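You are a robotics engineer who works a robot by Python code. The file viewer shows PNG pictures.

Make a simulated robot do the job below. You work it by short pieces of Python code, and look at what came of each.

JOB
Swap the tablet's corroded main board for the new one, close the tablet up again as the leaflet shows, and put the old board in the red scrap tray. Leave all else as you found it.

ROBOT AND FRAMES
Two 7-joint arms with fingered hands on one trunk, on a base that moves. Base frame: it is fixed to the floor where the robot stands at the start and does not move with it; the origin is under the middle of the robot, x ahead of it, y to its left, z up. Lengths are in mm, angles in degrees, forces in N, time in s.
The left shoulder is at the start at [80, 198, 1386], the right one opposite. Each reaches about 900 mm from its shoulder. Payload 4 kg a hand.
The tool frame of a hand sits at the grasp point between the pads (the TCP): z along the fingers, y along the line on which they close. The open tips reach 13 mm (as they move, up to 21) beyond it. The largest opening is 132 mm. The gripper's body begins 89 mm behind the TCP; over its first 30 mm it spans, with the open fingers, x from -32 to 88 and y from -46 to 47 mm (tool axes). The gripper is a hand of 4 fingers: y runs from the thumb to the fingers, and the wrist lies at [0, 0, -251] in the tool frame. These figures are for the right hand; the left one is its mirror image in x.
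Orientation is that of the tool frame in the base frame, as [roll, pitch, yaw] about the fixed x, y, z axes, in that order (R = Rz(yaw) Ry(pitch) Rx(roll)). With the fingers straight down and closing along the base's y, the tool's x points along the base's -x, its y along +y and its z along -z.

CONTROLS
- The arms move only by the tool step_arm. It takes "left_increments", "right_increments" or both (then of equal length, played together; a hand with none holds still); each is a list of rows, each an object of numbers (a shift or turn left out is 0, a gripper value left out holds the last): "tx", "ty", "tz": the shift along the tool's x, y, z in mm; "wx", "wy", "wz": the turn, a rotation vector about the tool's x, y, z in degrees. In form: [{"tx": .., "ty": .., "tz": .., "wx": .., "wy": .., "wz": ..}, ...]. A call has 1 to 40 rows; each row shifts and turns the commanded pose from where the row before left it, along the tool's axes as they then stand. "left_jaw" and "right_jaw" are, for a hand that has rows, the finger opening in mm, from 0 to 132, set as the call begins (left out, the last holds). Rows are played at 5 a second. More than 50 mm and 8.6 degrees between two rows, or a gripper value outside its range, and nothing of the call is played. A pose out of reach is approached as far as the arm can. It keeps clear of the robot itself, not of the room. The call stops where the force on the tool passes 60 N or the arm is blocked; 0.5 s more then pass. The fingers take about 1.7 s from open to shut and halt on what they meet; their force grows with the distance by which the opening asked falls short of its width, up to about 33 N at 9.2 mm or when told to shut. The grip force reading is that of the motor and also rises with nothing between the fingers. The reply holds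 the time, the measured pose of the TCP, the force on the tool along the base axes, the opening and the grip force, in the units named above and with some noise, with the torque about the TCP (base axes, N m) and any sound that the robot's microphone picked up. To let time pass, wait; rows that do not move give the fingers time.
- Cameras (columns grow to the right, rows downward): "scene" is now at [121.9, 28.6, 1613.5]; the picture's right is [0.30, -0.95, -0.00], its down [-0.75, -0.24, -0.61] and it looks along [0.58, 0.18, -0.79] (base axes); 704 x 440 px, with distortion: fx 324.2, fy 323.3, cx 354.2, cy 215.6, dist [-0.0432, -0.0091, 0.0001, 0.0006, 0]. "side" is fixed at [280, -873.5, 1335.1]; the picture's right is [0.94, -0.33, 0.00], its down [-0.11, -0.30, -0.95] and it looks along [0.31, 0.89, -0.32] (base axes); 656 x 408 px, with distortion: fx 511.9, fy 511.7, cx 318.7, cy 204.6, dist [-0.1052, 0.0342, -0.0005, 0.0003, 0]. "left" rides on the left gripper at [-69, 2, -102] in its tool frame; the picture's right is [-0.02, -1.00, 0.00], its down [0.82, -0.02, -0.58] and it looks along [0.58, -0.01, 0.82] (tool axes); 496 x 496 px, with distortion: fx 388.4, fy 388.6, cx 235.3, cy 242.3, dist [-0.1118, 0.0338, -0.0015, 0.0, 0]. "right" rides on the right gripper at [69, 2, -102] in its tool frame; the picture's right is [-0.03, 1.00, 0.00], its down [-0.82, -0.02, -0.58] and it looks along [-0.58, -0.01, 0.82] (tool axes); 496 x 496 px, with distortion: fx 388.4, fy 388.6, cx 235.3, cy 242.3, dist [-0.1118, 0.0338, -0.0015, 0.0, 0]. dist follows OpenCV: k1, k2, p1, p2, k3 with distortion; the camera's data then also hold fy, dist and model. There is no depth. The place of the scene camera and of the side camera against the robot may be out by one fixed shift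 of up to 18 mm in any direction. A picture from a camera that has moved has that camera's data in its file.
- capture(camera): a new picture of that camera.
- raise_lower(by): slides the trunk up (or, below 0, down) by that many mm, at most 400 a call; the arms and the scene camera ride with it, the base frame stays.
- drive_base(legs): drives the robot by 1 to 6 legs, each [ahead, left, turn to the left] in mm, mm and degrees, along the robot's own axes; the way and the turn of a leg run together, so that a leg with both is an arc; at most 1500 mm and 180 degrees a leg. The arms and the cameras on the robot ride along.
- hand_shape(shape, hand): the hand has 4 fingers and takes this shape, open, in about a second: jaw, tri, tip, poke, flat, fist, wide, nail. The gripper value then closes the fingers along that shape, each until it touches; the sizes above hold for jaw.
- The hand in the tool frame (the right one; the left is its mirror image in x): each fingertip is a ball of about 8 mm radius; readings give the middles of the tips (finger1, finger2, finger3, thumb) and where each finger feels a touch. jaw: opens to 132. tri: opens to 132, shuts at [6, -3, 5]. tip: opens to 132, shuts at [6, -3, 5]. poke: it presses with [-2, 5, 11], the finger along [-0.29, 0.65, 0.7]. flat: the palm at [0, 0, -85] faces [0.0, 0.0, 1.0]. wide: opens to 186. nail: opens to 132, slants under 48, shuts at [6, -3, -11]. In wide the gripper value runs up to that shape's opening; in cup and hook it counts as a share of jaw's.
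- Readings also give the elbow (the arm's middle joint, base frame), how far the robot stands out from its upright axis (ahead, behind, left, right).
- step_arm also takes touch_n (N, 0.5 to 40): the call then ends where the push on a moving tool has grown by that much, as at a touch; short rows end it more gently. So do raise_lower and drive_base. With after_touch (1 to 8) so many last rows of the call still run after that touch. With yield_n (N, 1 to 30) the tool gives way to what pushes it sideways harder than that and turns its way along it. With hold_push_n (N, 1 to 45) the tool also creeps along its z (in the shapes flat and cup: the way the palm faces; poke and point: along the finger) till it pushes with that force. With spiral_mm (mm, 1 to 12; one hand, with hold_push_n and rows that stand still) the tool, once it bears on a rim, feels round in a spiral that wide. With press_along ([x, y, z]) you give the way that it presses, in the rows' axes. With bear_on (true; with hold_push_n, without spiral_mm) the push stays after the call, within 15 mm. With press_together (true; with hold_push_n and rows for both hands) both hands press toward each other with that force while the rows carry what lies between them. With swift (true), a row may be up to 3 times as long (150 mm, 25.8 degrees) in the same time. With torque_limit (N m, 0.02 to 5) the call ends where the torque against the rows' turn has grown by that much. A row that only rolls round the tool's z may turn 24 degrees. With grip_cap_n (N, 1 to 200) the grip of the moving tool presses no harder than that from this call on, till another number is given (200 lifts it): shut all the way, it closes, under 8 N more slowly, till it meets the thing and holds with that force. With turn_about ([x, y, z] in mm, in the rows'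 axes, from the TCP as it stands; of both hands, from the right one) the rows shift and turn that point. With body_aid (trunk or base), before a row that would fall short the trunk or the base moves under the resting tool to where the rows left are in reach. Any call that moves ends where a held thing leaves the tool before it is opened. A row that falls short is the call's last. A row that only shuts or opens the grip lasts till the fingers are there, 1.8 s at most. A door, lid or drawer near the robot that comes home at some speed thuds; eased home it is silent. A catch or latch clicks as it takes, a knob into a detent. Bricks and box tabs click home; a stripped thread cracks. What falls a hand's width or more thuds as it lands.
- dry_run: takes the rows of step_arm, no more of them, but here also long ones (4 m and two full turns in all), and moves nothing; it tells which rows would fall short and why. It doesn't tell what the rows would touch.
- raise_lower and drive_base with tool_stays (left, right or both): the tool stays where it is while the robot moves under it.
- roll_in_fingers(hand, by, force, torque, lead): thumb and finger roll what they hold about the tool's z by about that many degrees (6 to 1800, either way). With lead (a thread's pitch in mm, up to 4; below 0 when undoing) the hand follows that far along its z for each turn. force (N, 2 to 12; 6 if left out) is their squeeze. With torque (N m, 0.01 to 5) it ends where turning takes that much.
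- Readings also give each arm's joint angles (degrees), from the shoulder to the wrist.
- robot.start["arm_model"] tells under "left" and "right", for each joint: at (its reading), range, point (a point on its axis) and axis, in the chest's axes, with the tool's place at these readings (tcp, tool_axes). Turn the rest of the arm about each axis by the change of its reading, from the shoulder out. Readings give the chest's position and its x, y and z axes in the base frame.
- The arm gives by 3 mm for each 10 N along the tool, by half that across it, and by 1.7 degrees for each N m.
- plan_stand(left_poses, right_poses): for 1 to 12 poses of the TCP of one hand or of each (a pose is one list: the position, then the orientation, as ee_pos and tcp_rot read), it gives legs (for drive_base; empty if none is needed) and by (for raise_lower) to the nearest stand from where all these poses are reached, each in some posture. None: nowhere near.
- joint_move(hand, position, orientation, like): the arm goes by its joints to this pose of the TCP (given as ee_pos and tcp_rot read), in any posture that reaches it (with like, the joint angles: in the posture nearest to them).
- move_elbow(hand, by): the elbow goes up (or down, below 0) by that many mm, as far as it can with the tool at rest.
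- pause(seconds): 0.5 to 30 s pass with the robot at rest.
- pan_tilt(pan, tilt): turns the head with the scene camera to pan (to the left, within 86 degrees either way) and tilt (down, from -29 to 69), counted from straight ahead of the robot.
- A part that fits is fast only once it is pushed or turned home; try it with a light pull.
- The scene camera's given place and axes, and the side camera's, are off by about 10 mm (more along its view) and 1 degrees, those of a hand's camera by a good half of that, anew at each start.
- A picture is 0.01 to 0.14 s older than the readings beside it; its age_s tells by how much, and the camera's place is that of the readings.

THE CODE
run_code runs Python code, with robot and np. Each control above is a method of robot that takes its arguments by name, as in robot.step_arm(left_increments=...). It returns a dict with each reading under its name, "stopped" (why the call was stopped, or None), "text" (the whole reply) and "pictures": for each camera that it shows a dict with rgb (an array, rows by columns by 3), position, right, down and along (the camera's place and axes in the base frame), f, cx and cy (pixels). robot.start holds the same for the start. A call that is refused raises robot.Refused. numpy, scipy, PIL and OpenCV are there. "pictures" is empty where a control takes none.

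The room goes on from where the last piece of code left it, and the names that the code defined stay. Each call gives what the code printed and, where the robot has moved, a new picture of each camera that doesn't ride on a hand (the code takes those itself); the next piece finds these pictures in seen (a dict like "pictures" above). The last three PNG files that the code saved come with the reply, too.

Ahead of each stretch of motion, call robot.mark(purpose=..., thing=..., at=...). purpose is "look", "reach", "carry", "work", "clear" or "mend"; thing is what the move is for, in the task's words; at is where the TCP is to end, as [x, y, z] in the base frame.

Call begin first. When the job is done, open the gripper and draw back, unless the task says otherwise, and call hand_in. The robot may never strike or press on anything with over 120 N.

Request:
begin()

```text
The code runs in /workdir/runs/start0.
time_s: 0.0
left_ee_pos: [323.8, 215.2, 1003.5]
left_tcp_rot: [179.8, 0.0, -180.0]
left_ft_force: [-0.1, -0.6, -0.5]
left_ft_torque: [-0.01, 0.0, -0.02]
left_grip_width: 132.0
left_grip_force: 0.0
left_shape: jaw
left_fingertips: [[-18.0, 73.7, 5.3], [17.8, 73.6, 4.9], [18.4, -74.3, 4.7], [-18.2, -73.8, 4.7]]
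left_joint angles: [4.0, -66.5, 89.8, 88.0, 57.4, -144.7, 143.4]
left_elbow: [24.9, 195.3, 1177.7]
right_ee_pos: [367.9, -126.8, 1045.0]
right_tcp_rot: [180.0, 0.2, 180.0]
right_ft_force: [-0.4, -0.4, -0.9]
right_ft_torque: [0.01, -0.01, -0.03]
right_grip_width: 132.1
right_grip_force: 0.0
right_shape: jaw
right_fingertips: [[17.7, 74.9, 4.6], [-17.8, 74.5, 4.6], [-17.4, -74.1, 4.8], [18.6, -74.5, 5.5]]
right_joint angles: [-13.9, -52.1, 95.1, 75.3, 105.8, 163.9, 29.7]
right_elbow: [90.2, -193.6, 1184.4]
trunk travel left (down, up): [-795.0, 45.0]
robot x, y, heading: [1.8, -0.8, -0.0]
stands out: [426.0, 275.0, 298.0, 295.0]
chest position: [0.1, -0.6, 1385.2]
chest axes: [[1.0, 0.0, -0.0007], [0.0, 1.0, -0.0001], [0.0007, 0.0001, 1.0]]
head pan, tilt: [17.4, 52.2]
at 0 s; pictures: scene, side
```

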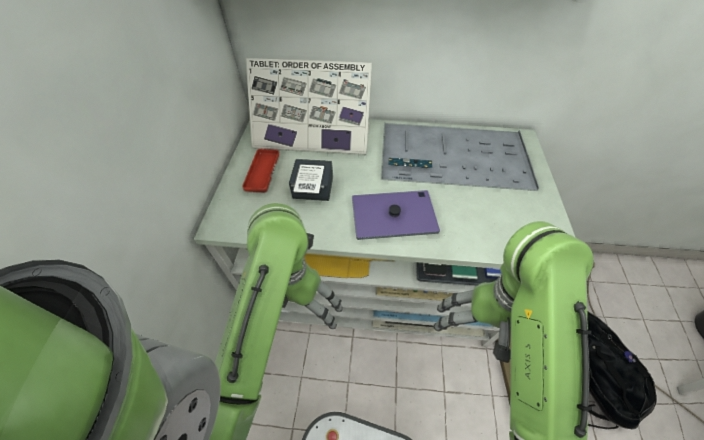

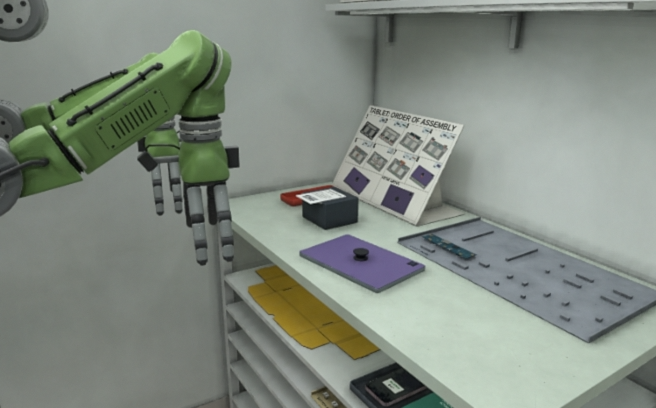

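```python
import cv2, json
from PIL import Image
s=robot.start
print(s.keys())
for k,v in s['pictures'].items():
    print(k,{a:(b if a!='rgb' else b.shape) for a,b in v.items()})
def save(img,name,scale=1,box=None):
    if box is not None:
        img=img[box[1]:box[3],box[0]:box[2]]
    im=Image.fromarray(img)
    if scale!=1: im=im.resize((int(im.width*scale),int(im.height*scale)),Image.LANCZOS)
    im.save(name)
save(s['pictures']['scene']['rgb'],'a.png',4,(230,40,560,260))
save(s['pictures']['side']['rgb'],'b.png',3.5,(260,90,656,350))
print(s['arm_model'])
print(s['text'])
```

```text
dict_keys(['stopped', 'text', 'time_s', 'left_ee_pos', 'left_tcp_rot', 'left_ft_force', 'left_ft_torque', 'left_grip_width', 'left_grip_force', 'left_shape', 'left_fingertips', 'left_joint angles', 'left_elbow', 'right_ee_pos', 'right_tcp_rot', 'right_ft_force', 'right_ft_torque', 'right_grip_width', 'right_grip_force', 'right_shape', 'right_fingertips', 'right_joint angles', 'right_elbow', 'trunk travel left (down, up)', 'robot x, y, heading', 'stands out', 'chest position', 'chest axes', 'head pan, tilt', 'pictures', 'arm_model'])
scene {'position': array([ 121.9,   28.6, 1613.5]), 'right': array([ 2.991e-01, -9.542e-01, -1.000e-04]), 'down': array([-0.7546, -0.2365, -0.6121]), 'along': array([ 0.584 ,  0.1832, -0.7908]), 'f': 324.2, 'cx': 354.2, 'cy': 215.6, 'fy': 323.3, 'dist': array([-0.0432, -0.0091,  0.0001,  0.0006,  0.    ]), 'model': 'radial', 'age_s': 0.079, 'rgb': (440, 704, 3)}
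right {'position': array([ 297.7, -124.2, 1148.1]), 'right': array([0.0264, 0.9997, 0.0016]), 'down': array([ 0.8129, -0.0223,  0.5819]), 'along': array([ 0.5817, -0.0141, -0.8132]), 'f': 388.4, 'cx': 235.3, 'cy': 242.3, 'fy': 388.6, 'dist': array([-0.1118,  0.0338, -0.0015,  0.    ,  0.    ]), 'model': 'radial', 'age_s': 0.094, 'rgb': (496, 496, 3)}
left {'position': array([ 390. ,  216.3, 1106.4]), 'right': array([ 0.0248, -0.9997, -0.0011]), 'down': array([-0.8159, -0.0209,  0.5779]), 'along': array([-0.5777, -0.0133, -0.8161]), 'f': 388.4, 'cx': 235.3, 'cy': 242.3, 'fy': 388.6, 'dist': array([-0.1118,  0.0338, -0.0015,  0.    ,  0.    ]), 'model': 'radial', 'age_s': 0.085, 'rgb': (496, 496, 3)}
side {'position': array([ 280. , -873.5, 1335.1]), 'right': array([ 0.9435, -0.3315,  0.    ]), 'down': array([-0.1071, -0.3049, -0.9463]), 'along': array([ 0.3137,  0.8928, -0.3232]), 'f': 511.9, 'cx': 318.7, 'cy': 204.6, 'fy': 511.7, 'dist': array([-0.1052,  0.0342, -0.0005,  0.0003,  0.    ]), 'model': 'radial', 'age_s': 0.074, 'rgb': (408, 656, 3)}
{'left': {'at': [4.03, -66.46, 89.77, 87.96, 57.42, -144.65, 143.39], 'range': [[-107.0, 107.0], [-66.0, 124.0], [-26.0, 95.0], [2.0, 147.0], [-164.0, 164.0], [-164.0, 164.0], [-172.0, 172.0]], 'point': [[79.0, 197.4, 100.3], [79.1, 197.4, 0.2], [-74.5, 186.6, -67.0], [24.9, 193.6, -206.9], [128.7, 200.9, -205.0], [321.5, 214.5, -129.6], [321.7, 214.6, -199.6]], 'axis': [[-0.0007, -0.0001, 1.0], [0.0703, -0.9975, -0.0001], [0.0703, -0.9975, -0.0001], [0.0703, -0.9975, -0.0001], [-0.9294, -0.0654, -0.3633], [-0.6965, -0.5166, 0.4981], [-0.0019, -0.0016, 1.0]], 'slides': [False, False, False, False, False, False, False], 'tcp': [322.0, 214.9, -381.0], 'tool_axes': [[-1.0, 0.0008, -0.0018], [0.0008, 1.0, 0.0016], [0.0019, 0.0016, -1.0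]]}, 'right': {'at': [-13.86, -52.14, 95.11, 75.28, 105.82, 163.86, 29.68], 'range': [[-107.0, 107.0], [-66.0, 124.0], [-26.0, 95.0], [2.0, 147.0], [-164.0, 164.0], [-164.0, 164.0], [-172.0, 172.0]], 'point': [[79.0, -197.7, 100.2], [79.1, -197.7, 0.2], [-49.6, -229.4, -103.0], [87.2, -195.7, -201.2], [187.3, -171.0, -186.7], [364.6, -127.2, -88.3], [364.9, -127.2, -158.3]], 'axis': [[0.0007, 0.0001, -1.0], [0.2395, -0.9709, 0.0001], [0.2395, -0.9709, 0.0001], [0.2395, -0.9709, 0.0001], [0.8549, 0.2109, 0.474], [0.7545, 0.4293, -0.4965], [0.0043, 0.001, -1.0]], 'slides': [False, False, False, False, False, False, False], 'tcp': [365.7, -127.0, -339.6], 'tool_axes': [[-1.0, 0.0, -0.0043], [0.0, 1.0, 0.001], [0.0043, 0.001, -1.0]]}}
time_s: 0.0
left_ee_pos: [323.8, 215.2, 1003.5]
left_tcp_rot: [179.8, 0.0, -180.0]
left_ft_force: [-0.1, -0.6, -0.5]
left_ft_torque: [-0.01, 0.0, -0.02]
left_grip_width: 132.0
left_grip_force: 0.0
left_shape: jaw
left_fingertips: [[-18.0, 73.7, 5.3], [17.8, 73.6, 4.9], [18.4, -74.3, 4.7], [-18.2, -73.8, 4.7]]
left_joint angles: [4.0, -66.5, 89.8, 88.0, 57.4, -144.7, 143.4]
left_elbow: [24.9, 195.3, 1177.7]
right_ee_pos: [367.9, -126.8, 1045.0]
right_tcp_rot: [180.0, 0.2, 180.0]
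right_ft_force: [-0.4, -0.4, -0.9]
right_ft_torque: [0.01, -0.01, -0.03]
right_grip_width: 132.1
right_grip_force: 0.0
right_shape: jaw
right_fingertips: [[17.7, 74.9, 4.6], [-17.8, 74.5, 4.6], [-17.4, -74.1, 4.8], [18.6, -74.5, 5.5]]
right_joint angles: [-13.9, -52.1, 95.1, 75.3, 105.8, 163.9, 29.7]
right_elbow: [90.2, -193.6, 1184.4]
trunk travel left (down, up): [-795.0, 45.0]
robot x, y, heading: [1.8, -0.8, -0.0]
stands out: [426.0, 275.0, 298.0, 295.0]
chest position: [0.1, -0.6, 1385.2]
chest axes: [[1.0, 0.0, -0.0007], [0.0, 1.0, -0.0001], [0.0007, 0.0001, 1.0]]
head pan, tilt: [17.4, 52.2]
at 0 s; pictures: a.png, b.png
```

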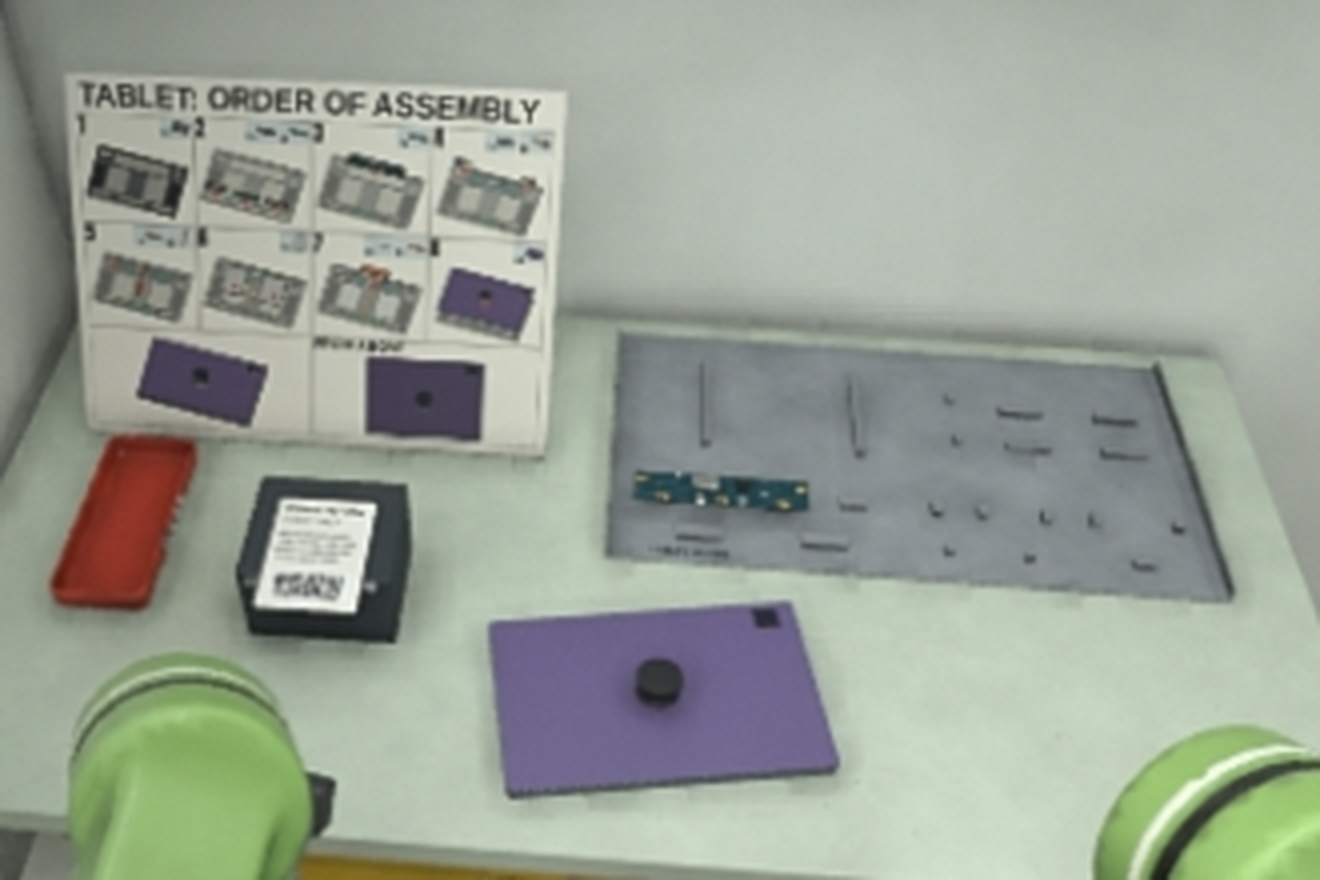

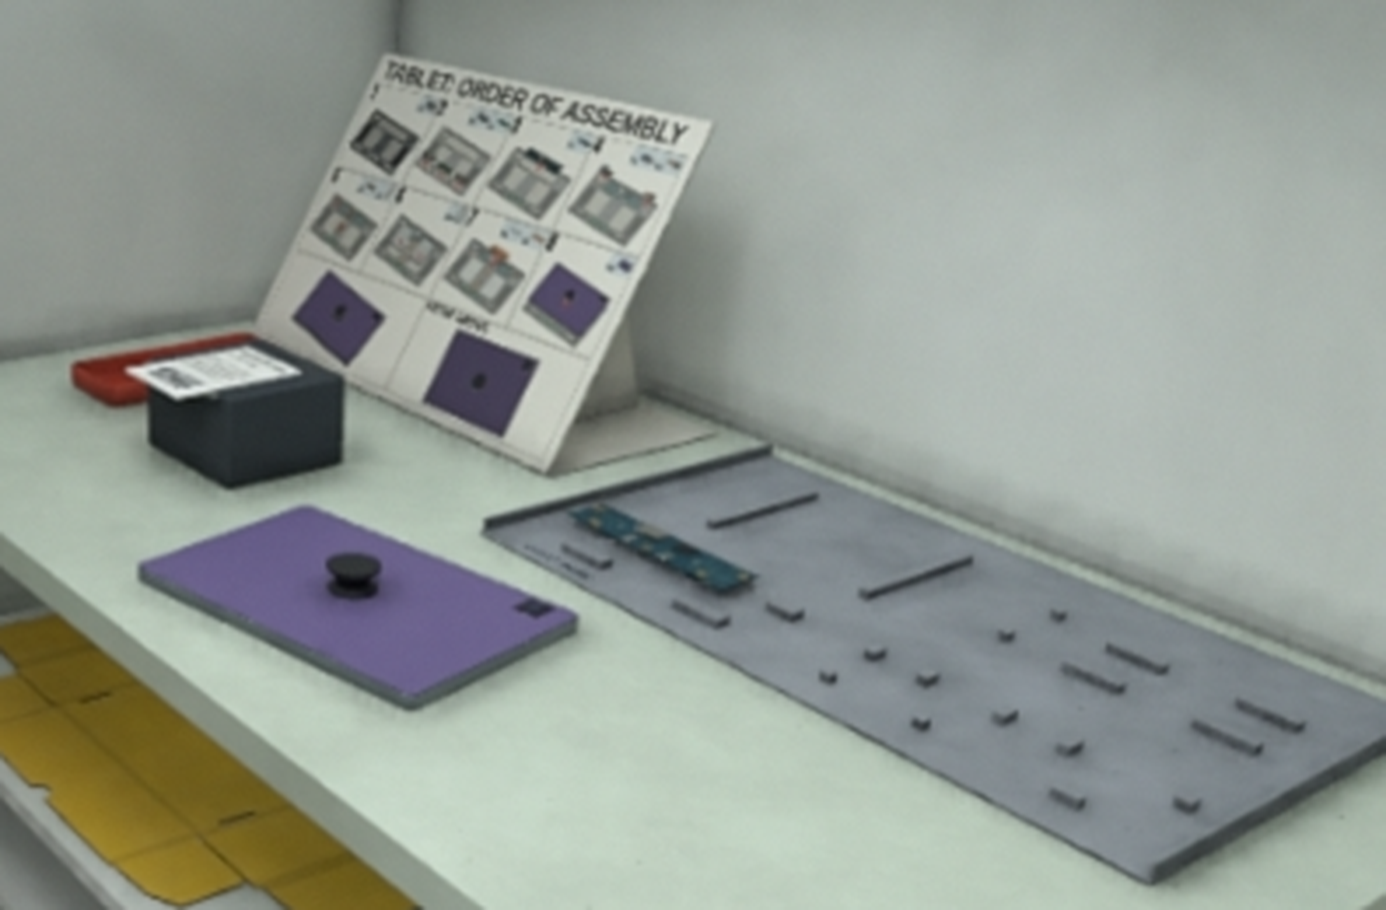

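```python
from scipy.spatial.transform import Rotation as Rot
def K(c): return np.array([[c['f'],0,c['cx']],[0,c.get('fy',c['f']),c['cy']],[0,0,1.]])
def Rc(c):
    M=np.array([c['right'],c['down'],c['along']],float).T
    u,_,vt=np.linalg.svd(M); return u@vt
def ray(c,u,v):
    p=cv2.undistortPointsIter(np.array([[[u,v]]],float),K(c),np.array(c['dist'],float),None,None,(3,50,1e-9))[0,0]
    d=Rc(c)@np.array([p[0],p[1],1.]); return np.array(c['position'],float),d/np.linalg.norm(d)
def onz(c,u,v,z):
    o,d=ray(c,u,v); return o+d*(z-o[2])/d[2]
def proj(c,P):
    P=np.atleast_2d(np.array(P,float)); q=(P-np.array(c['position']))@Rc(c)
    return cv2.projectPoints(q,np.zeros(3),np.zeros(3),K(c),np.array(c['dist'],float))[0][:,0]
def tri(obs):
    A=np.zeros((3,3));b=np.zeros(3);rs=[]
    for c,u,v in obs:
        o,d=ray(c,u,v);M=np.eye(3)-np.outer(d,d);A+=M;b+=M@o;rs.append((o,M))
    P=np.linalg.solve(A,b); return P,[round(float(np.linalg.norm(M@(P-o))),1) for o,M in rs]
np.set_printoptions(precision=1,suppress=True)
sc=s['pictures']['scene'];sd=s['pictures']['side']
A=lambda u,v:(sc,230+(u+.5)/4-.5,40+(v+.5)/4-.5)
B=lambda u,v:(sd,260+(u+.5)/3.5-.5,90+(v+.5)/3.5-.5)
pts={'tab_nl':((508,790),(140,567)),'tab_nr':((837,765),(410,696)),'tab_fr':((791,602),(577,615)),'tab_fl':((490,623),(303,506)),'knob':((659,677),(353,566)),
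'mat_nl':((607,556),(485,533)),'mat_nr':((1232,598),(1150,882)),'mat_fl':((620,335),(770,450)),'leaf_tl':((67,75),(387,54)),'leaf_tr':((567,92),(712,121)),'leaf_br':((545,456),(550,472)),
'box_nr_top':((398,612),(232,400)),'board_nr':((808,510),(735,592)),'board_nl':((633,500),(572,516))}
for k,(a,b) in pts.items(): print(k,*tri([A(*a),B(*b)]))
save(np.hstack([s['pictures']['left']['rgb'],s['pictures']['right']['rgb']]),'a.png',1.5)
save(sc['rgb'],'b.png',9,(242,54,376,158))
```

```text
tab_nl [607.1 175.5 848.1] [6.9, 6.9]
tab_nr [701.2 -43.8 845. ] [6.4, 6.4]
tab_fr [846.   14.8 847.6] [7.0, 7.0]
tab_fl [749.  234.3 851.5] [7.8, 7.8]
knob [726.   95.7 865. ] [6.6, 6.6]
mat_nl [860.5 168.1 839.7] [5.8, 5.8]
mat_nr [ 974.4 -331.8  833.8] [6.7, 6.7]
mat_fl [1147.3  229.2  845.4] [5.0, 5.0]
leaf_tl [1007.  675. 1105.] [3.7, 3.7]
leaf_tr [1098.5  279.1 1102.9] [3.9, 3.9]
leaf_br [959.2 249.9 843.8] [5.6, 5.6]
box_nr_top [703.7 286.2 912.5] [4.1, 4.1]
board_nr [966.2  18.2 840.9] [4.2, 4.2]
board_nl [927.2 162.7 845.2] [5.1, 5.1]
at 0 s; pictures: a.png, b.png
```

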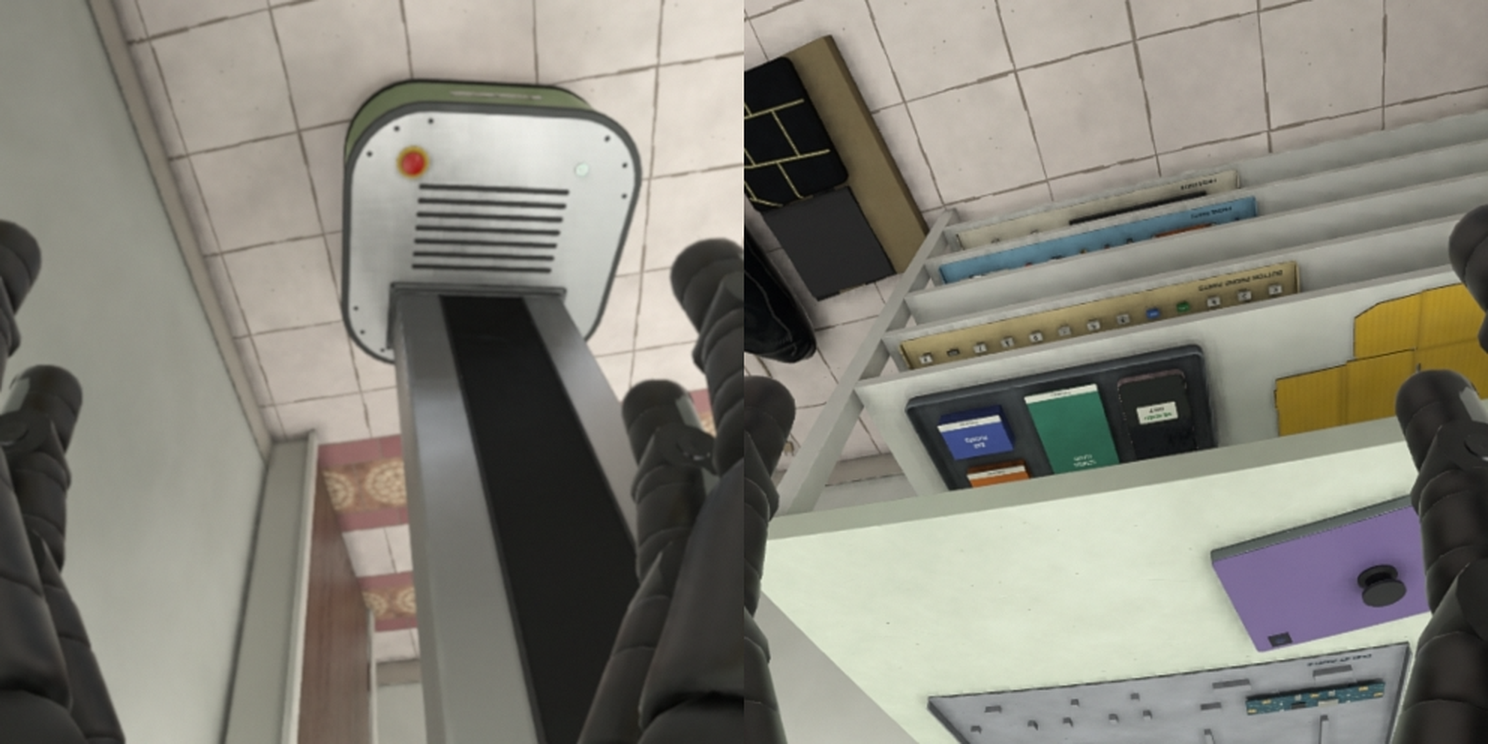

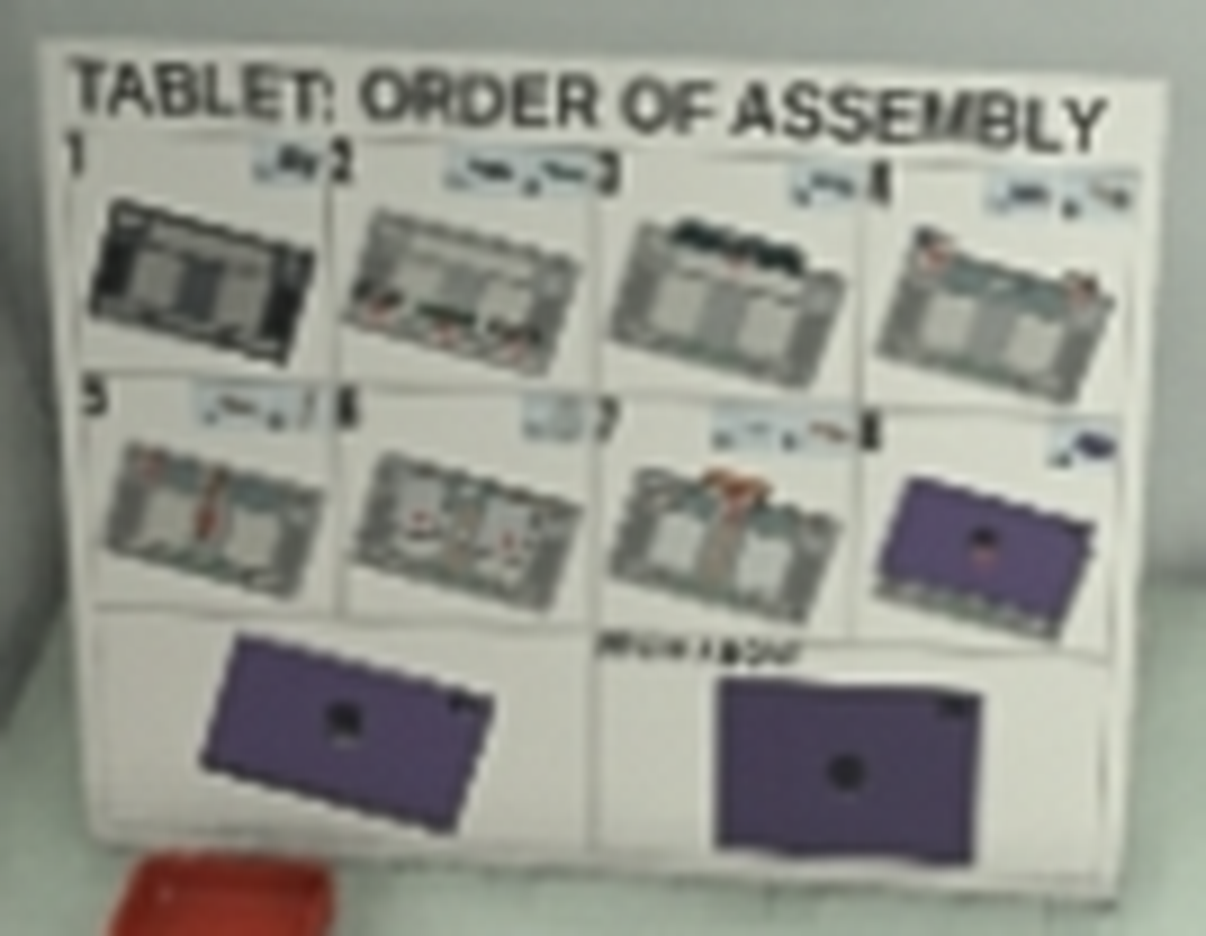

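```python
def cap(cam,n=1):
    ims=[];c=None
    for i in range(n):
        r=robot.capture(camera=cam); c=dict(r['pictures'][cam]); ims.append(c['rgb'].astype(float))
    c['rgb']=np.clip(np.mean(ims,0)+.5,0,255).astype(np.uint8)
    return c
def ortho(c,ctr,z,w,h,ppm,ang=0,grid=None):
    # picture up = direction ang (deg) from base x ; right = to its right
    a=np.radians(ang); up=np.array([np.cos(a),np.sin(a)]); rt=np.array([np.sin(a),-np.cos(a)])
    W,H=int(w*ppm),int(h*ppm)
    U,V=np.meshgrid((np.arange(W)-W/2)/ppm,(H/2-np.arange(H))/ppm)
    P=np.dstack([ctr[0]+U*rt[0]+V*up[0],ctr[1]+U*rt[1]+V*up[1],np.full(U.shape,float(z))]).reshape(-1,3)
    q=(P-np.array(c['position']))@Rc(c)
    x=q[:,0]/q[:,2];y=q[:,1]/q[:,2];r2=x*x+y*y;k1,k2,p1,p2,k3=c['dist']
    f=1+k1*r2+k2*r2*r2
    xd=x*f+2*p1*x*y+p2*(r2+2*x*x);yd=y*f+p1*(r2+2*y*y)+2*p2*x*y
    mx=(xd*c['f']+c['cx']);my=(yd*c['fy']+c['cy']); bad=(q[:,2]<=0)|(r2>2); mx[bad]=-10
    im=cv2.remap(c['rgb'],mx.reshape(H,W).astype(np.float32),my.reshape(H,W).astype(np.float32),cv2.INTER_CUBIC)
    if grid:
        im=im.copy()
        for g in np.arange(-int(w/2/grid)*grid,w/2,grid):
            X=int(round(W/2+g*ppm));cv2.line(im,(X,0),(X,8),(255,255,0),1);cv2.putText(im,'%g'%g,(X-10,20),0,0.4,(255,255,0),1)
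            for g2 in np.arange(-int(h/2/grid)*grid,h/2,grid):
                Y=int(round(H/2-g2*ppm));cv2.drawMarker(im,(X,Y),(255,255,0),cv2.MARKER_CROSS,5,1)
        for g in np.arange(-int(h/2/grid)*grid,h/2,grid):
            Y=int(round(H/2-g*ppm));cv2.putText(im,'%g'%g,(2,Y+4),0,0.4,(255,255,0),1)
    return im
sc=cap('scene',6);sd=cap('side',6)
save(ortho(sc,(850,100),835,1200,900,1.1,0,100),'a.png')
save(ortho(sd,(850,100),835,1200,900,1.1,0,100),'b.png')
r=robot.capture(camera='scene');print(r['text'])
```

```text
taken
at 0 s; pictures: a.png, b.png
```

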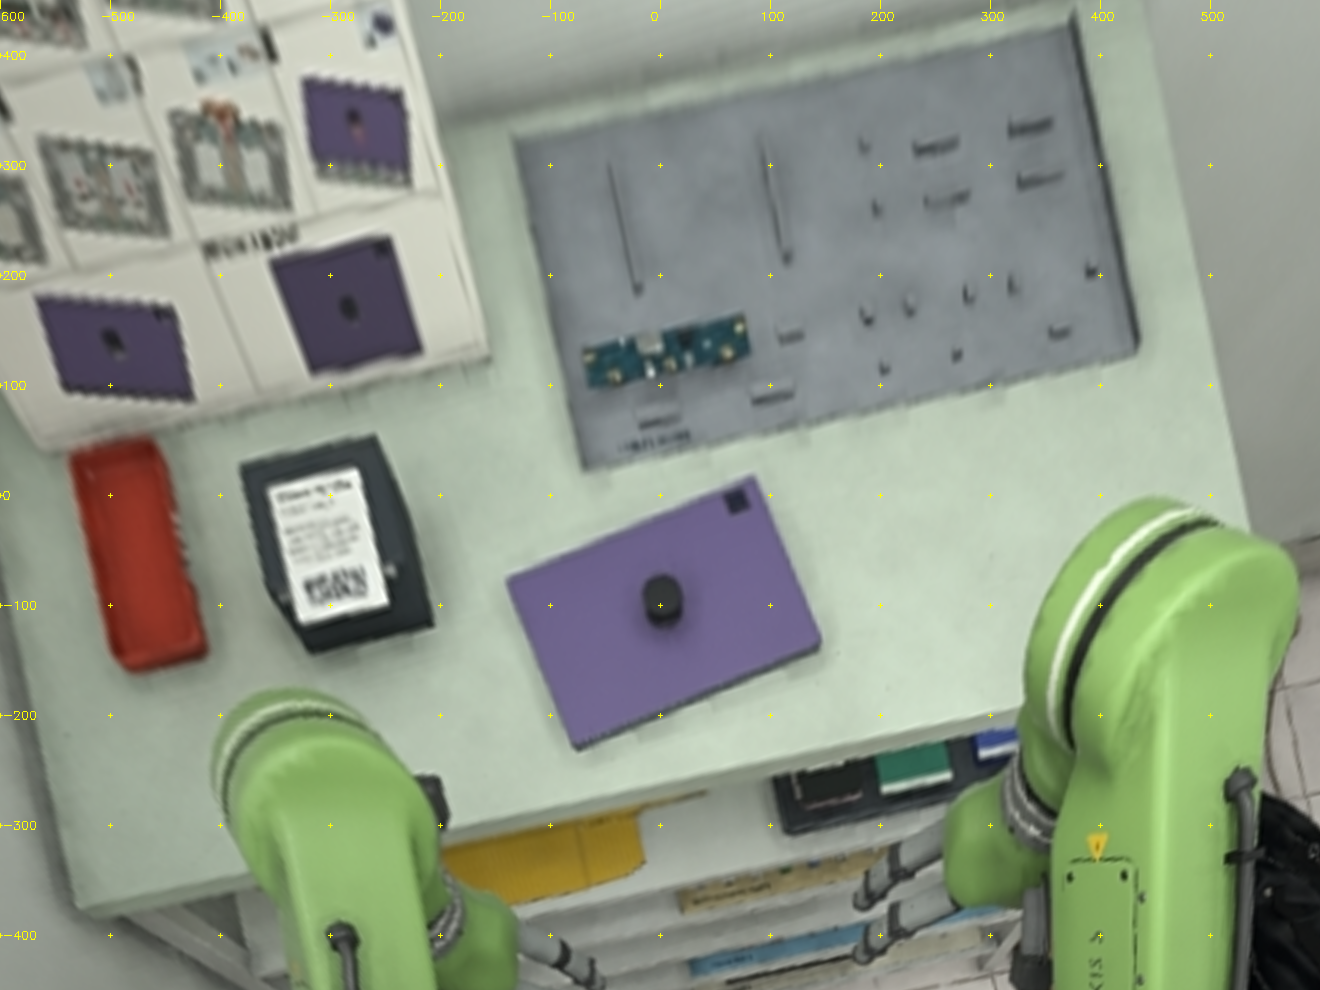

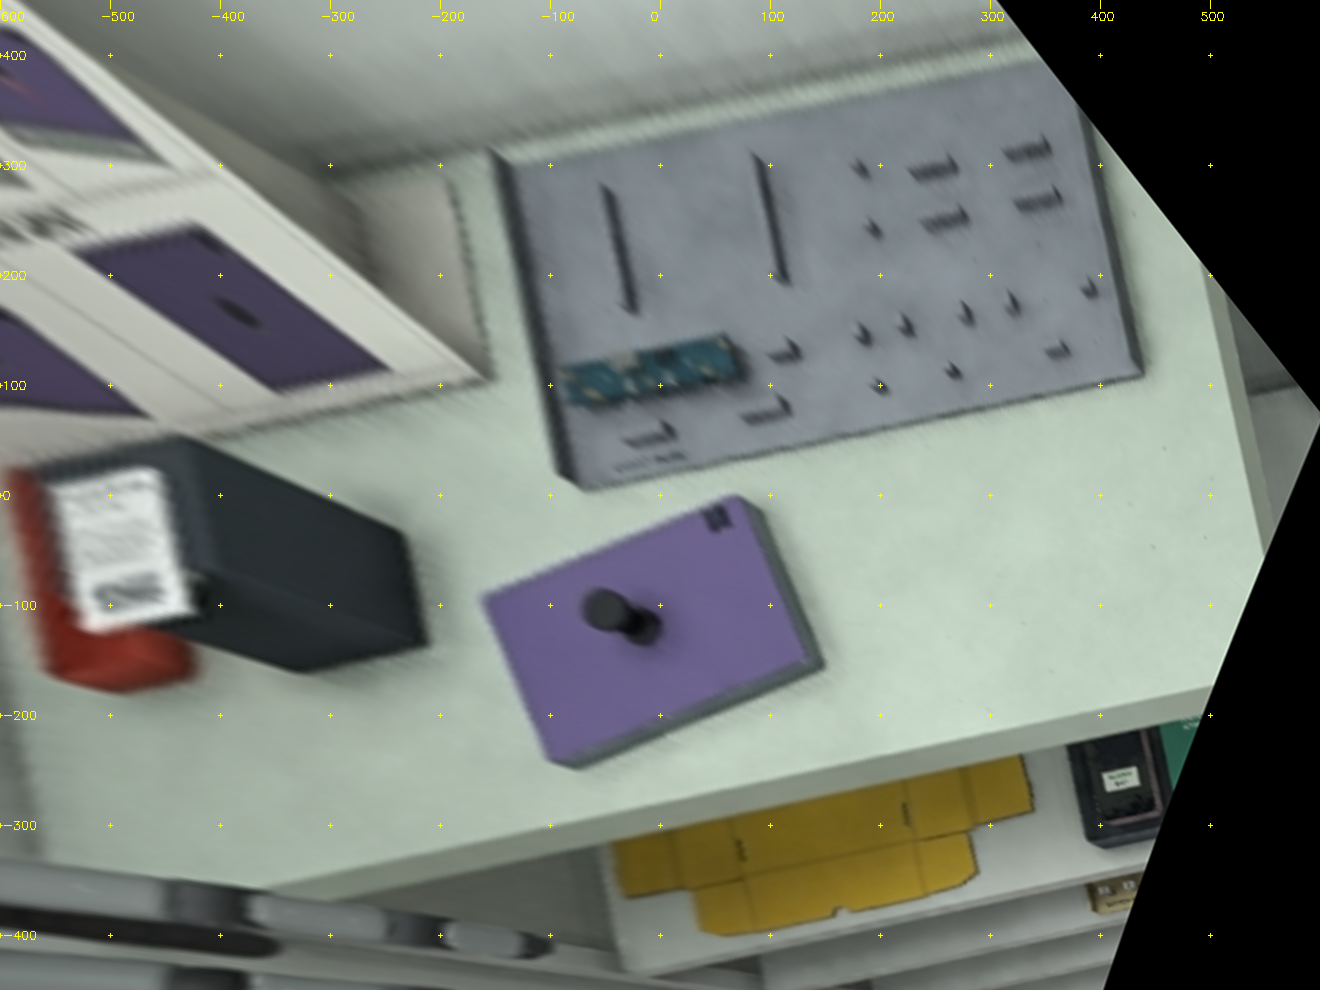

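```python
TH=11.5
def uv(P):
    a=np.radians(TH);return np.array([P[0]*np.cos(a)+P[1]*np.sin(a),-P[0]*np.sin(a)+P[1]*np.cos(a),P[2]])
def xy(u,v,z=0):
    a=np.radians(TH);return np.array([u*np.cos(a)-v*np.sin(a),u*np.sin(a)+v*np.cos(a),z])
rc=cap('right',4); lc=cap('left',4)
save(sc['rgb'],'a.png',3.5,(180,220,560,440))
save(rc['rgb'],'b.png',2.5)
print(uv(onz(sc,194,239,835)),uv(onz(sc,400,256.5,835)),uv(onz(sc,500,263,835)))
for z in (200,250,300,350): print(z,onz(lc,320,53,z),onz(sc,335,413,z))
for poses in ([[726,96,865,180,0,180]],[[726,96,865,180,0,180],[1115,70,860,180,0,180]],[[726,96,865,180,0,180],[1140,-160,845,180,0,180],[1160,-245,845,180,0,180]],[[726,96,865,180,0,180],[1020,-200,845,180,0,180],[980,90,845,180,0,100]]):
    try:
        r=robot.plan_stand(right_poses=poses);print(r['text'])
    except Exception as e: print(e)
```

```text
[590.7 520.7 835. ] [594.7 -75.1 835. ] [ 601.3 -350.1  835. ]
200 [256.3  29.9 200. ] [238.5 141.9 200. ]
250 [263.7  40.2 250. ] [234.4 137.9 250. ]
300 [271.   50.5 300. ] [230.3 133.9 300. ]
350 [278.4  60.8 350. ] [226.2 129.9 350. ]
legs: [[225.0, 75.0, 0.0]]
by: -100.0
legs: None
by: None
legs: None
by: None
legs: [[300.0, -75.0, 0.0], [0.0, 0.0, 60.0]]
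by: -100.0
at 0 s; pictures: scene, side, a.png, b.png
```

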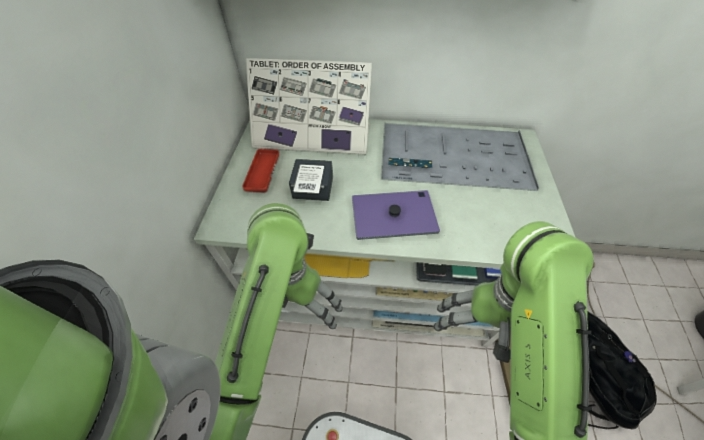

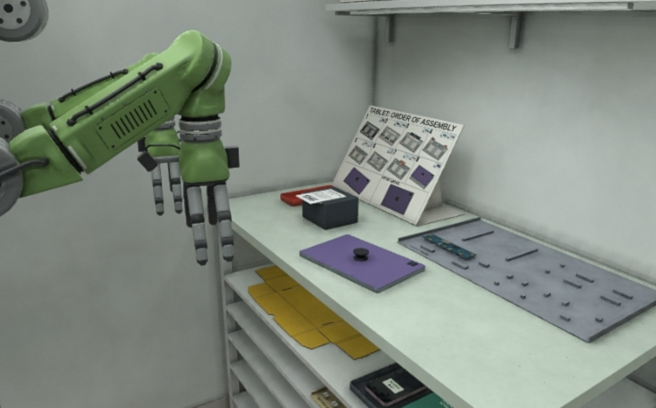

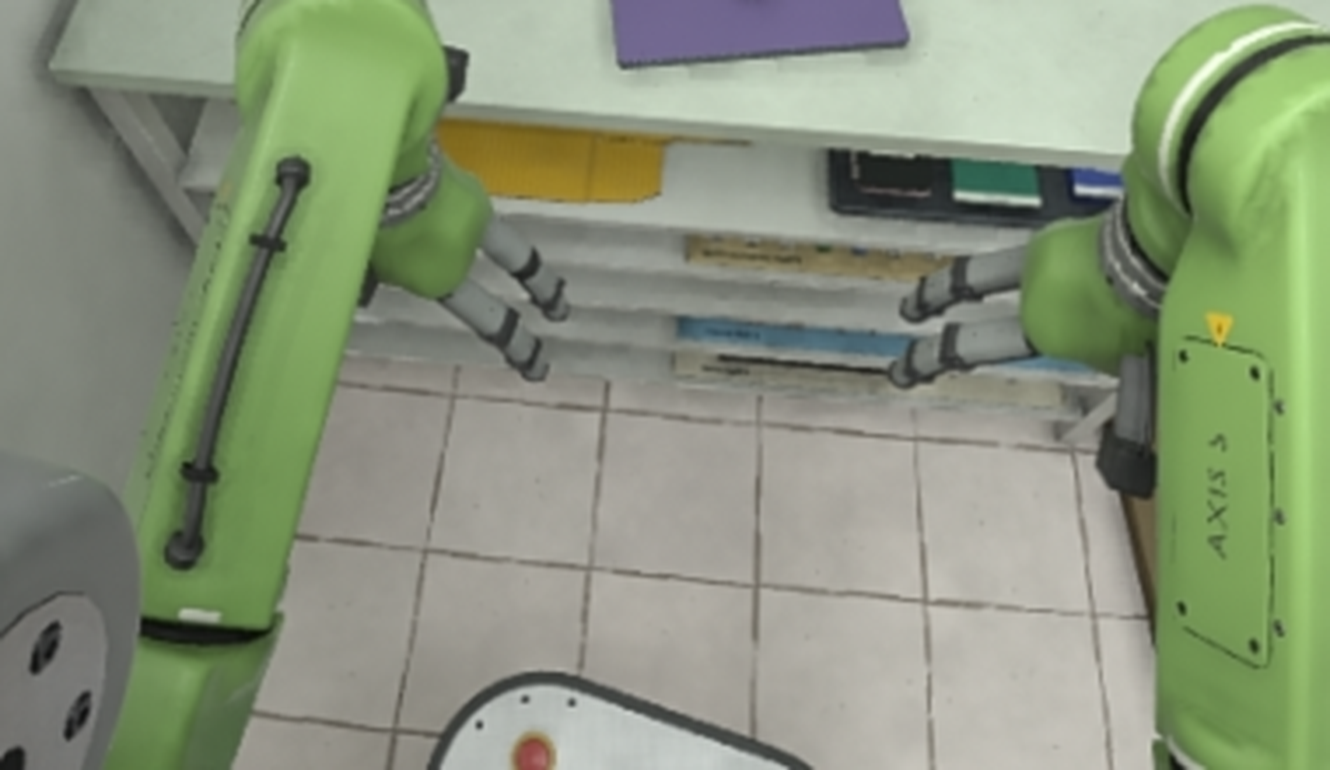

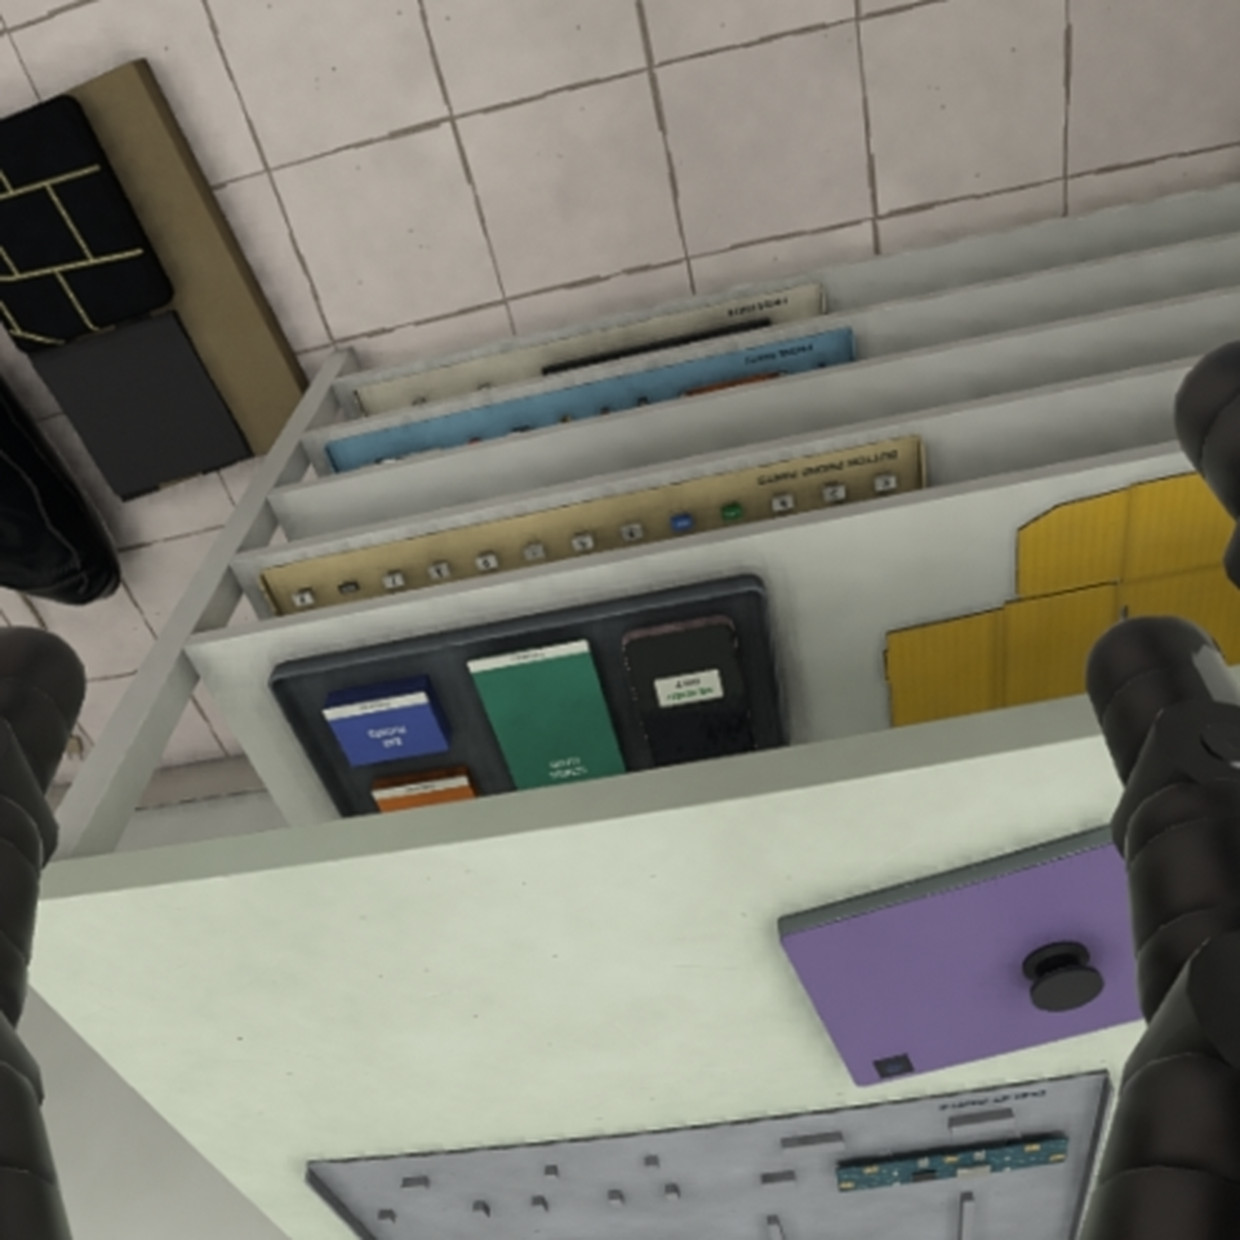

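```python
from scipy.optimize import least_squares
AM=s['arm_model']
def fk(hand,q,full=False):
    m=AM[hand];R=np.eye(3);t=np.zeros(3);pts=[]
    for i in range(7):
        p=np.array(m['point'][i]);a=np.array(m['axis'][i]);a=a/np.linalg.norm(a)
        pts.append(R@p+t)
        Ri=Rot.from_rotvec(a*np.radians(q[i]-m['at'][i])).as_matrix()
        t=R@(p-Ri@p)+t;R=R@Ri
    P=R@np.array(m['tcp'])+t;Q=R@np.array(m['tool_axes']).T
    return (P,Q,pts) if full else (P,Q)
def Rrpy(o): return Rot.from_euler('xyz',o,degrees=True).as_matrix()
def rpy(R): return Rot.from_matrix(R).as_euler('xyz',degrees=True)
def Rz(a): return Rot.from_euler('z',a,degrees=True).as_matrix()
def ik(hand,P,R,stand,q0,w=0.02):
    # stand=(x,y,heading,chest z)
    C=Rz(stand[2]);Pl=C.T@(np.array(P,float)-np.array([stand[0],stand[1],stand[3]]));Rl=C.T@R
    rg=np.array(AM[hand]['range']);q0=np.clip(np.array(q0,float),rg[:,0]+.1,rg[:,1]-.1)
    def f(q):
        p,Q=fk(hand,q);return np.r_[p-Pl,Rot.from_matrix(Q@Rl.T).as_rotvec()*300,w*(q-q0)]
    r=least_squares(f,q0,bounds=(rg[:,0],rg[:,1]),max_nfev=60)
    return r.x,np.linalg.norm(r.fun[:6])
print(fk('right',s['right_joint angles']))
b=xy(310,-60)
for cz in (1385,1285,1200):
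  st=(b[0],b[1],TH,cz);print('chest',cz)
  for name,P,yaw in [('knob',[726,96,865],203),('board',[785,120,845],113),('board',[785,120,845],293),('new',[960,95,845],101),('new',[960,95,845],281),('mat1',[1020,-110,845],191),('mat2',[1030,-200,845],191),('mat3',[1030,-280,845],191),('bat',[1140,-160,845],191),('cov',[1110,70,865],191),('free',[790,-230,865],191)]:
    q,e=ik('right',P,Rrpy([180,0,yaw]),st,s['right_joint angles']);print(name,uv(P),yaw,q,round(e,1),fk('right',q,True)[2][3]+[0,0,cz])
```

```text
(array([ 365.8, -126.7, -339.4]), array([[-1.,  0.,  0.],
       [ 0.,  1.,  0.],
       [-0.,  0., -1.]]))
chest 1385
knob [730.6 -50.7 865. ] 203 [-31.2 -14.4  53.3  58.1 139.2 119.8  68.9] 0.0 [ 157.8 -150.  1114.5]
board [793.2 -38.9 845. ] 113 [-28.5   4.7  37.2  51.  142.6 113.6 159.5] 0.0 [ 213.6 -124.9 1116.9]
board [793.2 -38.9 845. ] 293 [-28.4   1.4  47.5  40.7 145.  109.  -18.1] 0.0 [ 215.  -124.1 1134.2]
new [959.7 -98.3 845. ] 101 [-15.6  62.9 -11.8  20.2 156.1  83.3 172. ] 9.8 [ 371.  -116.3 1231.6]
new [959.7 -98.3 845. ] 281 [-15.6  63.5 -11.8  18.9 156.4  82.4  -7.5] 9.7 [ 372.5 -115.7 1234.8]
mat1 [ 977.6 -311.1  845. ] 191 [  5.2  63.5 -11.8  18.9 156.3  82.5  61.6] 8.6 [ 382.3 -225.2 1234.5]
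mat2 [ 969.4 -401.3  845. ] 191 [ 13.9  63.7 -11.9  18.9 156.5  81.9  53.1] 13.6 [ 375.2 -270.9 1235.6]
mat3 [ 953.5 -479.7  845. ] 191 [ 21.5  64.  -12.   18.9 156.7  81.3  45.8] 19.9 [ 363.5 -309.5 1236.8]
bat [1085.2 -384.1  845. ] 191 [ 10.3  66.1 -12.1  18.8 159.4  73.8  59.6] 94.4 [ 384.8 -253.2 1247.8]
cov [1101.7 -152.7  865. ] 191 [ -8.4  67.8 -12.1  18.8 158.9  75.4  77.8] 97.6 [ 390.5 -151.8 1257.4]
free [ 728.3 -382.9  865. ] 191 [ 20.3 -25.5  60.9  61.1 139.7 119.   29.9] 0.0 [ 130.1 -216.4 1117.6]
chest 1285
knob [730.6 -50.7 865. ] 203 [-31.2 -16.2  64.1  63.5 122.  145.2  51.8] 0.0 [ 166.5 -144.8 1038.2]
board [793.2 -38.9 845. ] 113 [-28.4   4.3  42.4  62.7 125.3 141.  142.3] 0.0 [ 219.6 -121.7 1028.9]
board [793.2 -38.9 845. ] 293 [-28.4  -3.3  63.4  42.5 133.9 128.6 -29.2] 0.0 [ 214.4 -124.5 1064.9]
new [959.7 -98.3 845. ] 101 [-15.6  46.3  14.9  31.2 143.  112.8 159.1] 0.1 [ 354.5 -120.7 1119.8]
new [959.7 -98.3 845. ] 281 [-15.6  45.2  20.   25.3 144.3 110.3 -19.6] 0.1 [ 355.4 -120.5 1129.4]
mat1 [ 977.6 -311.1  845. ] 191 [  5.2  44.8  18.8  28.1 143.5 111.8  48.8] 0.1 [ 362.7 -223.4 1123.5]
mat2 [ 969.4 -401.3  845. ] 191 [ 13.9  48.6  15.1  26.3 144.7 109.5  41.3] 0.1 [ 363.1 -268.  1132.2]
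mat3 [ 953.5 -479.7  845. ] 191 [ 21.5  54.3   9.2  24.  146.3 106.1  35.4] 0.1 [ 361.1 -308.6 1145. ]
bat [1085.2 -384.1  845. ] 191 [ 10.3  74.1 -12.1  18.8 154.6  86.9  54.9] 66.9 [ 400.6 -256.  1192.3]
cov [1101.7 -152.7  865. ] 191 [ -8.4  75.8 -12.1  18.8 154.1  88.3  73. ] 72.6 [ 405.  -149.6 1202.3]
free [ 728.3 -382.9  865. ] 191 [ 20.3 -29.8  75.5  63.8 125.1 141.3  15.3] 0.0 [ 137.3 -219.1 1048.1]
chest 1200
knob [730.6 -50.7 865. ] 203 [-31.2 -19.   84.5  52.6 105.7 164.   35.4] 0.0 [ 175.9 -139.1 1004.5]
board [793.2 -38.9 845. ] 113 [-28.4   2.8  58.8  56.4 105.7 164.  122.6] 0.0 [ 231.5 -115.2  984.5]
board [793.2 -38.9 845. ] 293 [-28.4  -3.5  78.   36.2 123.4 143.5 -39.7] 0.0 [ 220.9 -120.9 1022.3]
new [959.7 -98.3 845. ] 101 [-15.6  45.2  22.4  37.4 131.1 132.9 147.2] 0.1 [ 356.8 -120.1 1051.6]
new [959.7 -98.3 845. ] 281 [-15.6  43.   32.4  26.2 134.9 127.  -29. ] 0.0 [ 354.8 -120.7 1070.2]
mat1 [ 977.6 -311.1  845. ] 191 [  5.2  43.   29.2  31.1 133.  129.9  38.3] 0.0 [ 363.6 -223.5 1060.8]
mat2 [ 969.4 -401.3  845. ] 191 [ 13.9  46.   26.7  29.4 134.4 127.7  31.1] 0.0 [ 362.4 -267.8 1067.9]
mat3 [ 953.5 -479.7  845. ] 191 [ 21.5  50.   22.8  27.5 136.2 124.9  25.2] 0.1 [ 358.1 -307.4 1077.2]
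bat [1085.2 -384.1  845. ] 191 [ 10.3  81.1 -12.1  18.8 150.1  98.   50.3] 52.7 [ 409.4 -257.6 1148. ]
cov [1101.7 -152.7  865. ] 191 [ -8.4  82.8 -12.1  18.8 149.6  99.   68.5] 60.3 [ 412.6 -148.5 1158.1]
free [ 728.3 -382.9  865. ] 191 [ 20.3 -33.4  95.   54.9 110.7 158.6   1. ] 0.0 [ 147.2 -222.8 1011.9]
at 0 s; pictures: none, as the robot has not moved
```

```python
r=robot.capture(camera='right');print(r.keys())
robot.mark(purpose='reach',thing='tablet',at=[697,-50,935])
r=robot.drive_base(legs=[[318,-29,11.5]]);print(r['text'])
if not r['stopped']:
    r=robot.raise_lower(by=-105);print(r['text'])
ST=r
```

```text
dict_keys(['stopped', 'text', 'taken', 'pictures'])
time_s: 2.5
left_ee_pos: [589.1, 276.9, 1004.3]
left_tcp_rot: [179.9, 0.1, -168.5]
left_ft_force: [0.4, 0.4, -0.4]
left_ft_torque: [-0.01, -0.02, -0.04]
left_grip_width: 132.0
left_grip_force: 0.1
left_shape: jaw
left_fingertips: [[-18.0, 73.7, 5.3], [17.8, 73.6, 4.9], [18.4, -74.3, 4.7], [-18.2, -73.8, 4.7]]
left_joint angles: [4.1, -66.6, 89.8, 88.1, 57.4, -144.7, 143.4]
left_elbow: [303.6, 199.3, 1181.4]
right_ee_pos: [699.9, -48.8, 1046.0]
right_tcp_rot: [-180.0, 0.3, -168.6]
right_ft_force: [0.0, -0.4, 0.0]
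right_ft_torque: [0.0, -0.01, 0.01]
right_grip_width: 132.1
right_grip_force: 0.1
right_shape: jaw
right_fingertips: [[17.7, 74.9, 4.6], [-17.8, 74.5, 4.6], [-17.4, -74.1, 4.8], [18.6, -74.5, 5.5]]
right_joint angles: [-13.9, -52.3, 95.2, 75.4, 105.8, 163.9, 29.7]
right_elbow: [442.6, -170.8, 1185.1]
trunk travel left (down, up): [-795.0, 45.0]
robot x, y, heading: [318.8, 3.2, 11.5]
stands out: [423.0, 275.0, 299.0, 295.0]
chest position: [315.7, 2.8, 1384.6]
chest axes: [[0.9802, 0.1979, 0.0019], [-0.1979, 0.9802, -0.0003], [-0.0019, -0.0001, 1.0]]
head pan, tilt: [17.4, 52.2]
time_s: 4.2
left_ee_pos: [592.1, 278.3, 898.9]
left_tcp_rot: [179.9, 0.0, -168.5]
left_ft_force: [1.0, -0.1, 0.6]
left_ft_torque: [0.03, 0.04, 0.01]
left_grip_width: 132.0
left_grip_force: 0.0
left_shape: jaw
left_fingertips: [[-18.0, 73.7, 5.3], [17.8, 73.6, 4.9], [18.4, -74.3, 4.7], [-18.2, -73.8, 4.7]]
left_joint angles: [4.0, -65.6, 88.4, 88.3, 57.4, -144.6, 143.4]
left_elbow: [304.0, 199.4, 1071.3]
right_ee_pos: [702.9, -48.1, 941.1]
right_tcp_rot: [180.0, 0.1, -168.6]
right_ft_force: [-0.4, 0.9, -0.2]
right_ft_torque: [0.01, -0.03, 0.01]
right_grip_width: 132.1
right_grip_force: 0.1
right_shape: jaw
right_fingertips: [[17.7, 74.9, 4.6], [-17.8, 74.5, 4.6], [-17.4, -74.1, 4.8], [18.6, -74.5, 5.5]]
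right_joint angles: [-13.9, -51.3, 93.5, 76.4, 104.7, 165.0, 28.6]
right_elbow: [445.3, -172.5, 1079.4]
trunk travel left (down, up): [-690.0, 150.0]
robot x, y, heading: [319.0, 3.3, 11.5]
stands out: [425.0, 275.0, 298.0, 294.0]
chest position: [317.9, 3.6, 1283.7]
chest axes: [[0.9802, 0.1979, -0.0008], [-0.1979, 0.9802, -0.0001], [0.0007, 0.0003, 1.0]]
head pan, tilt: [17.4, 52.2]
at 4 s; pictures: scene, side
```

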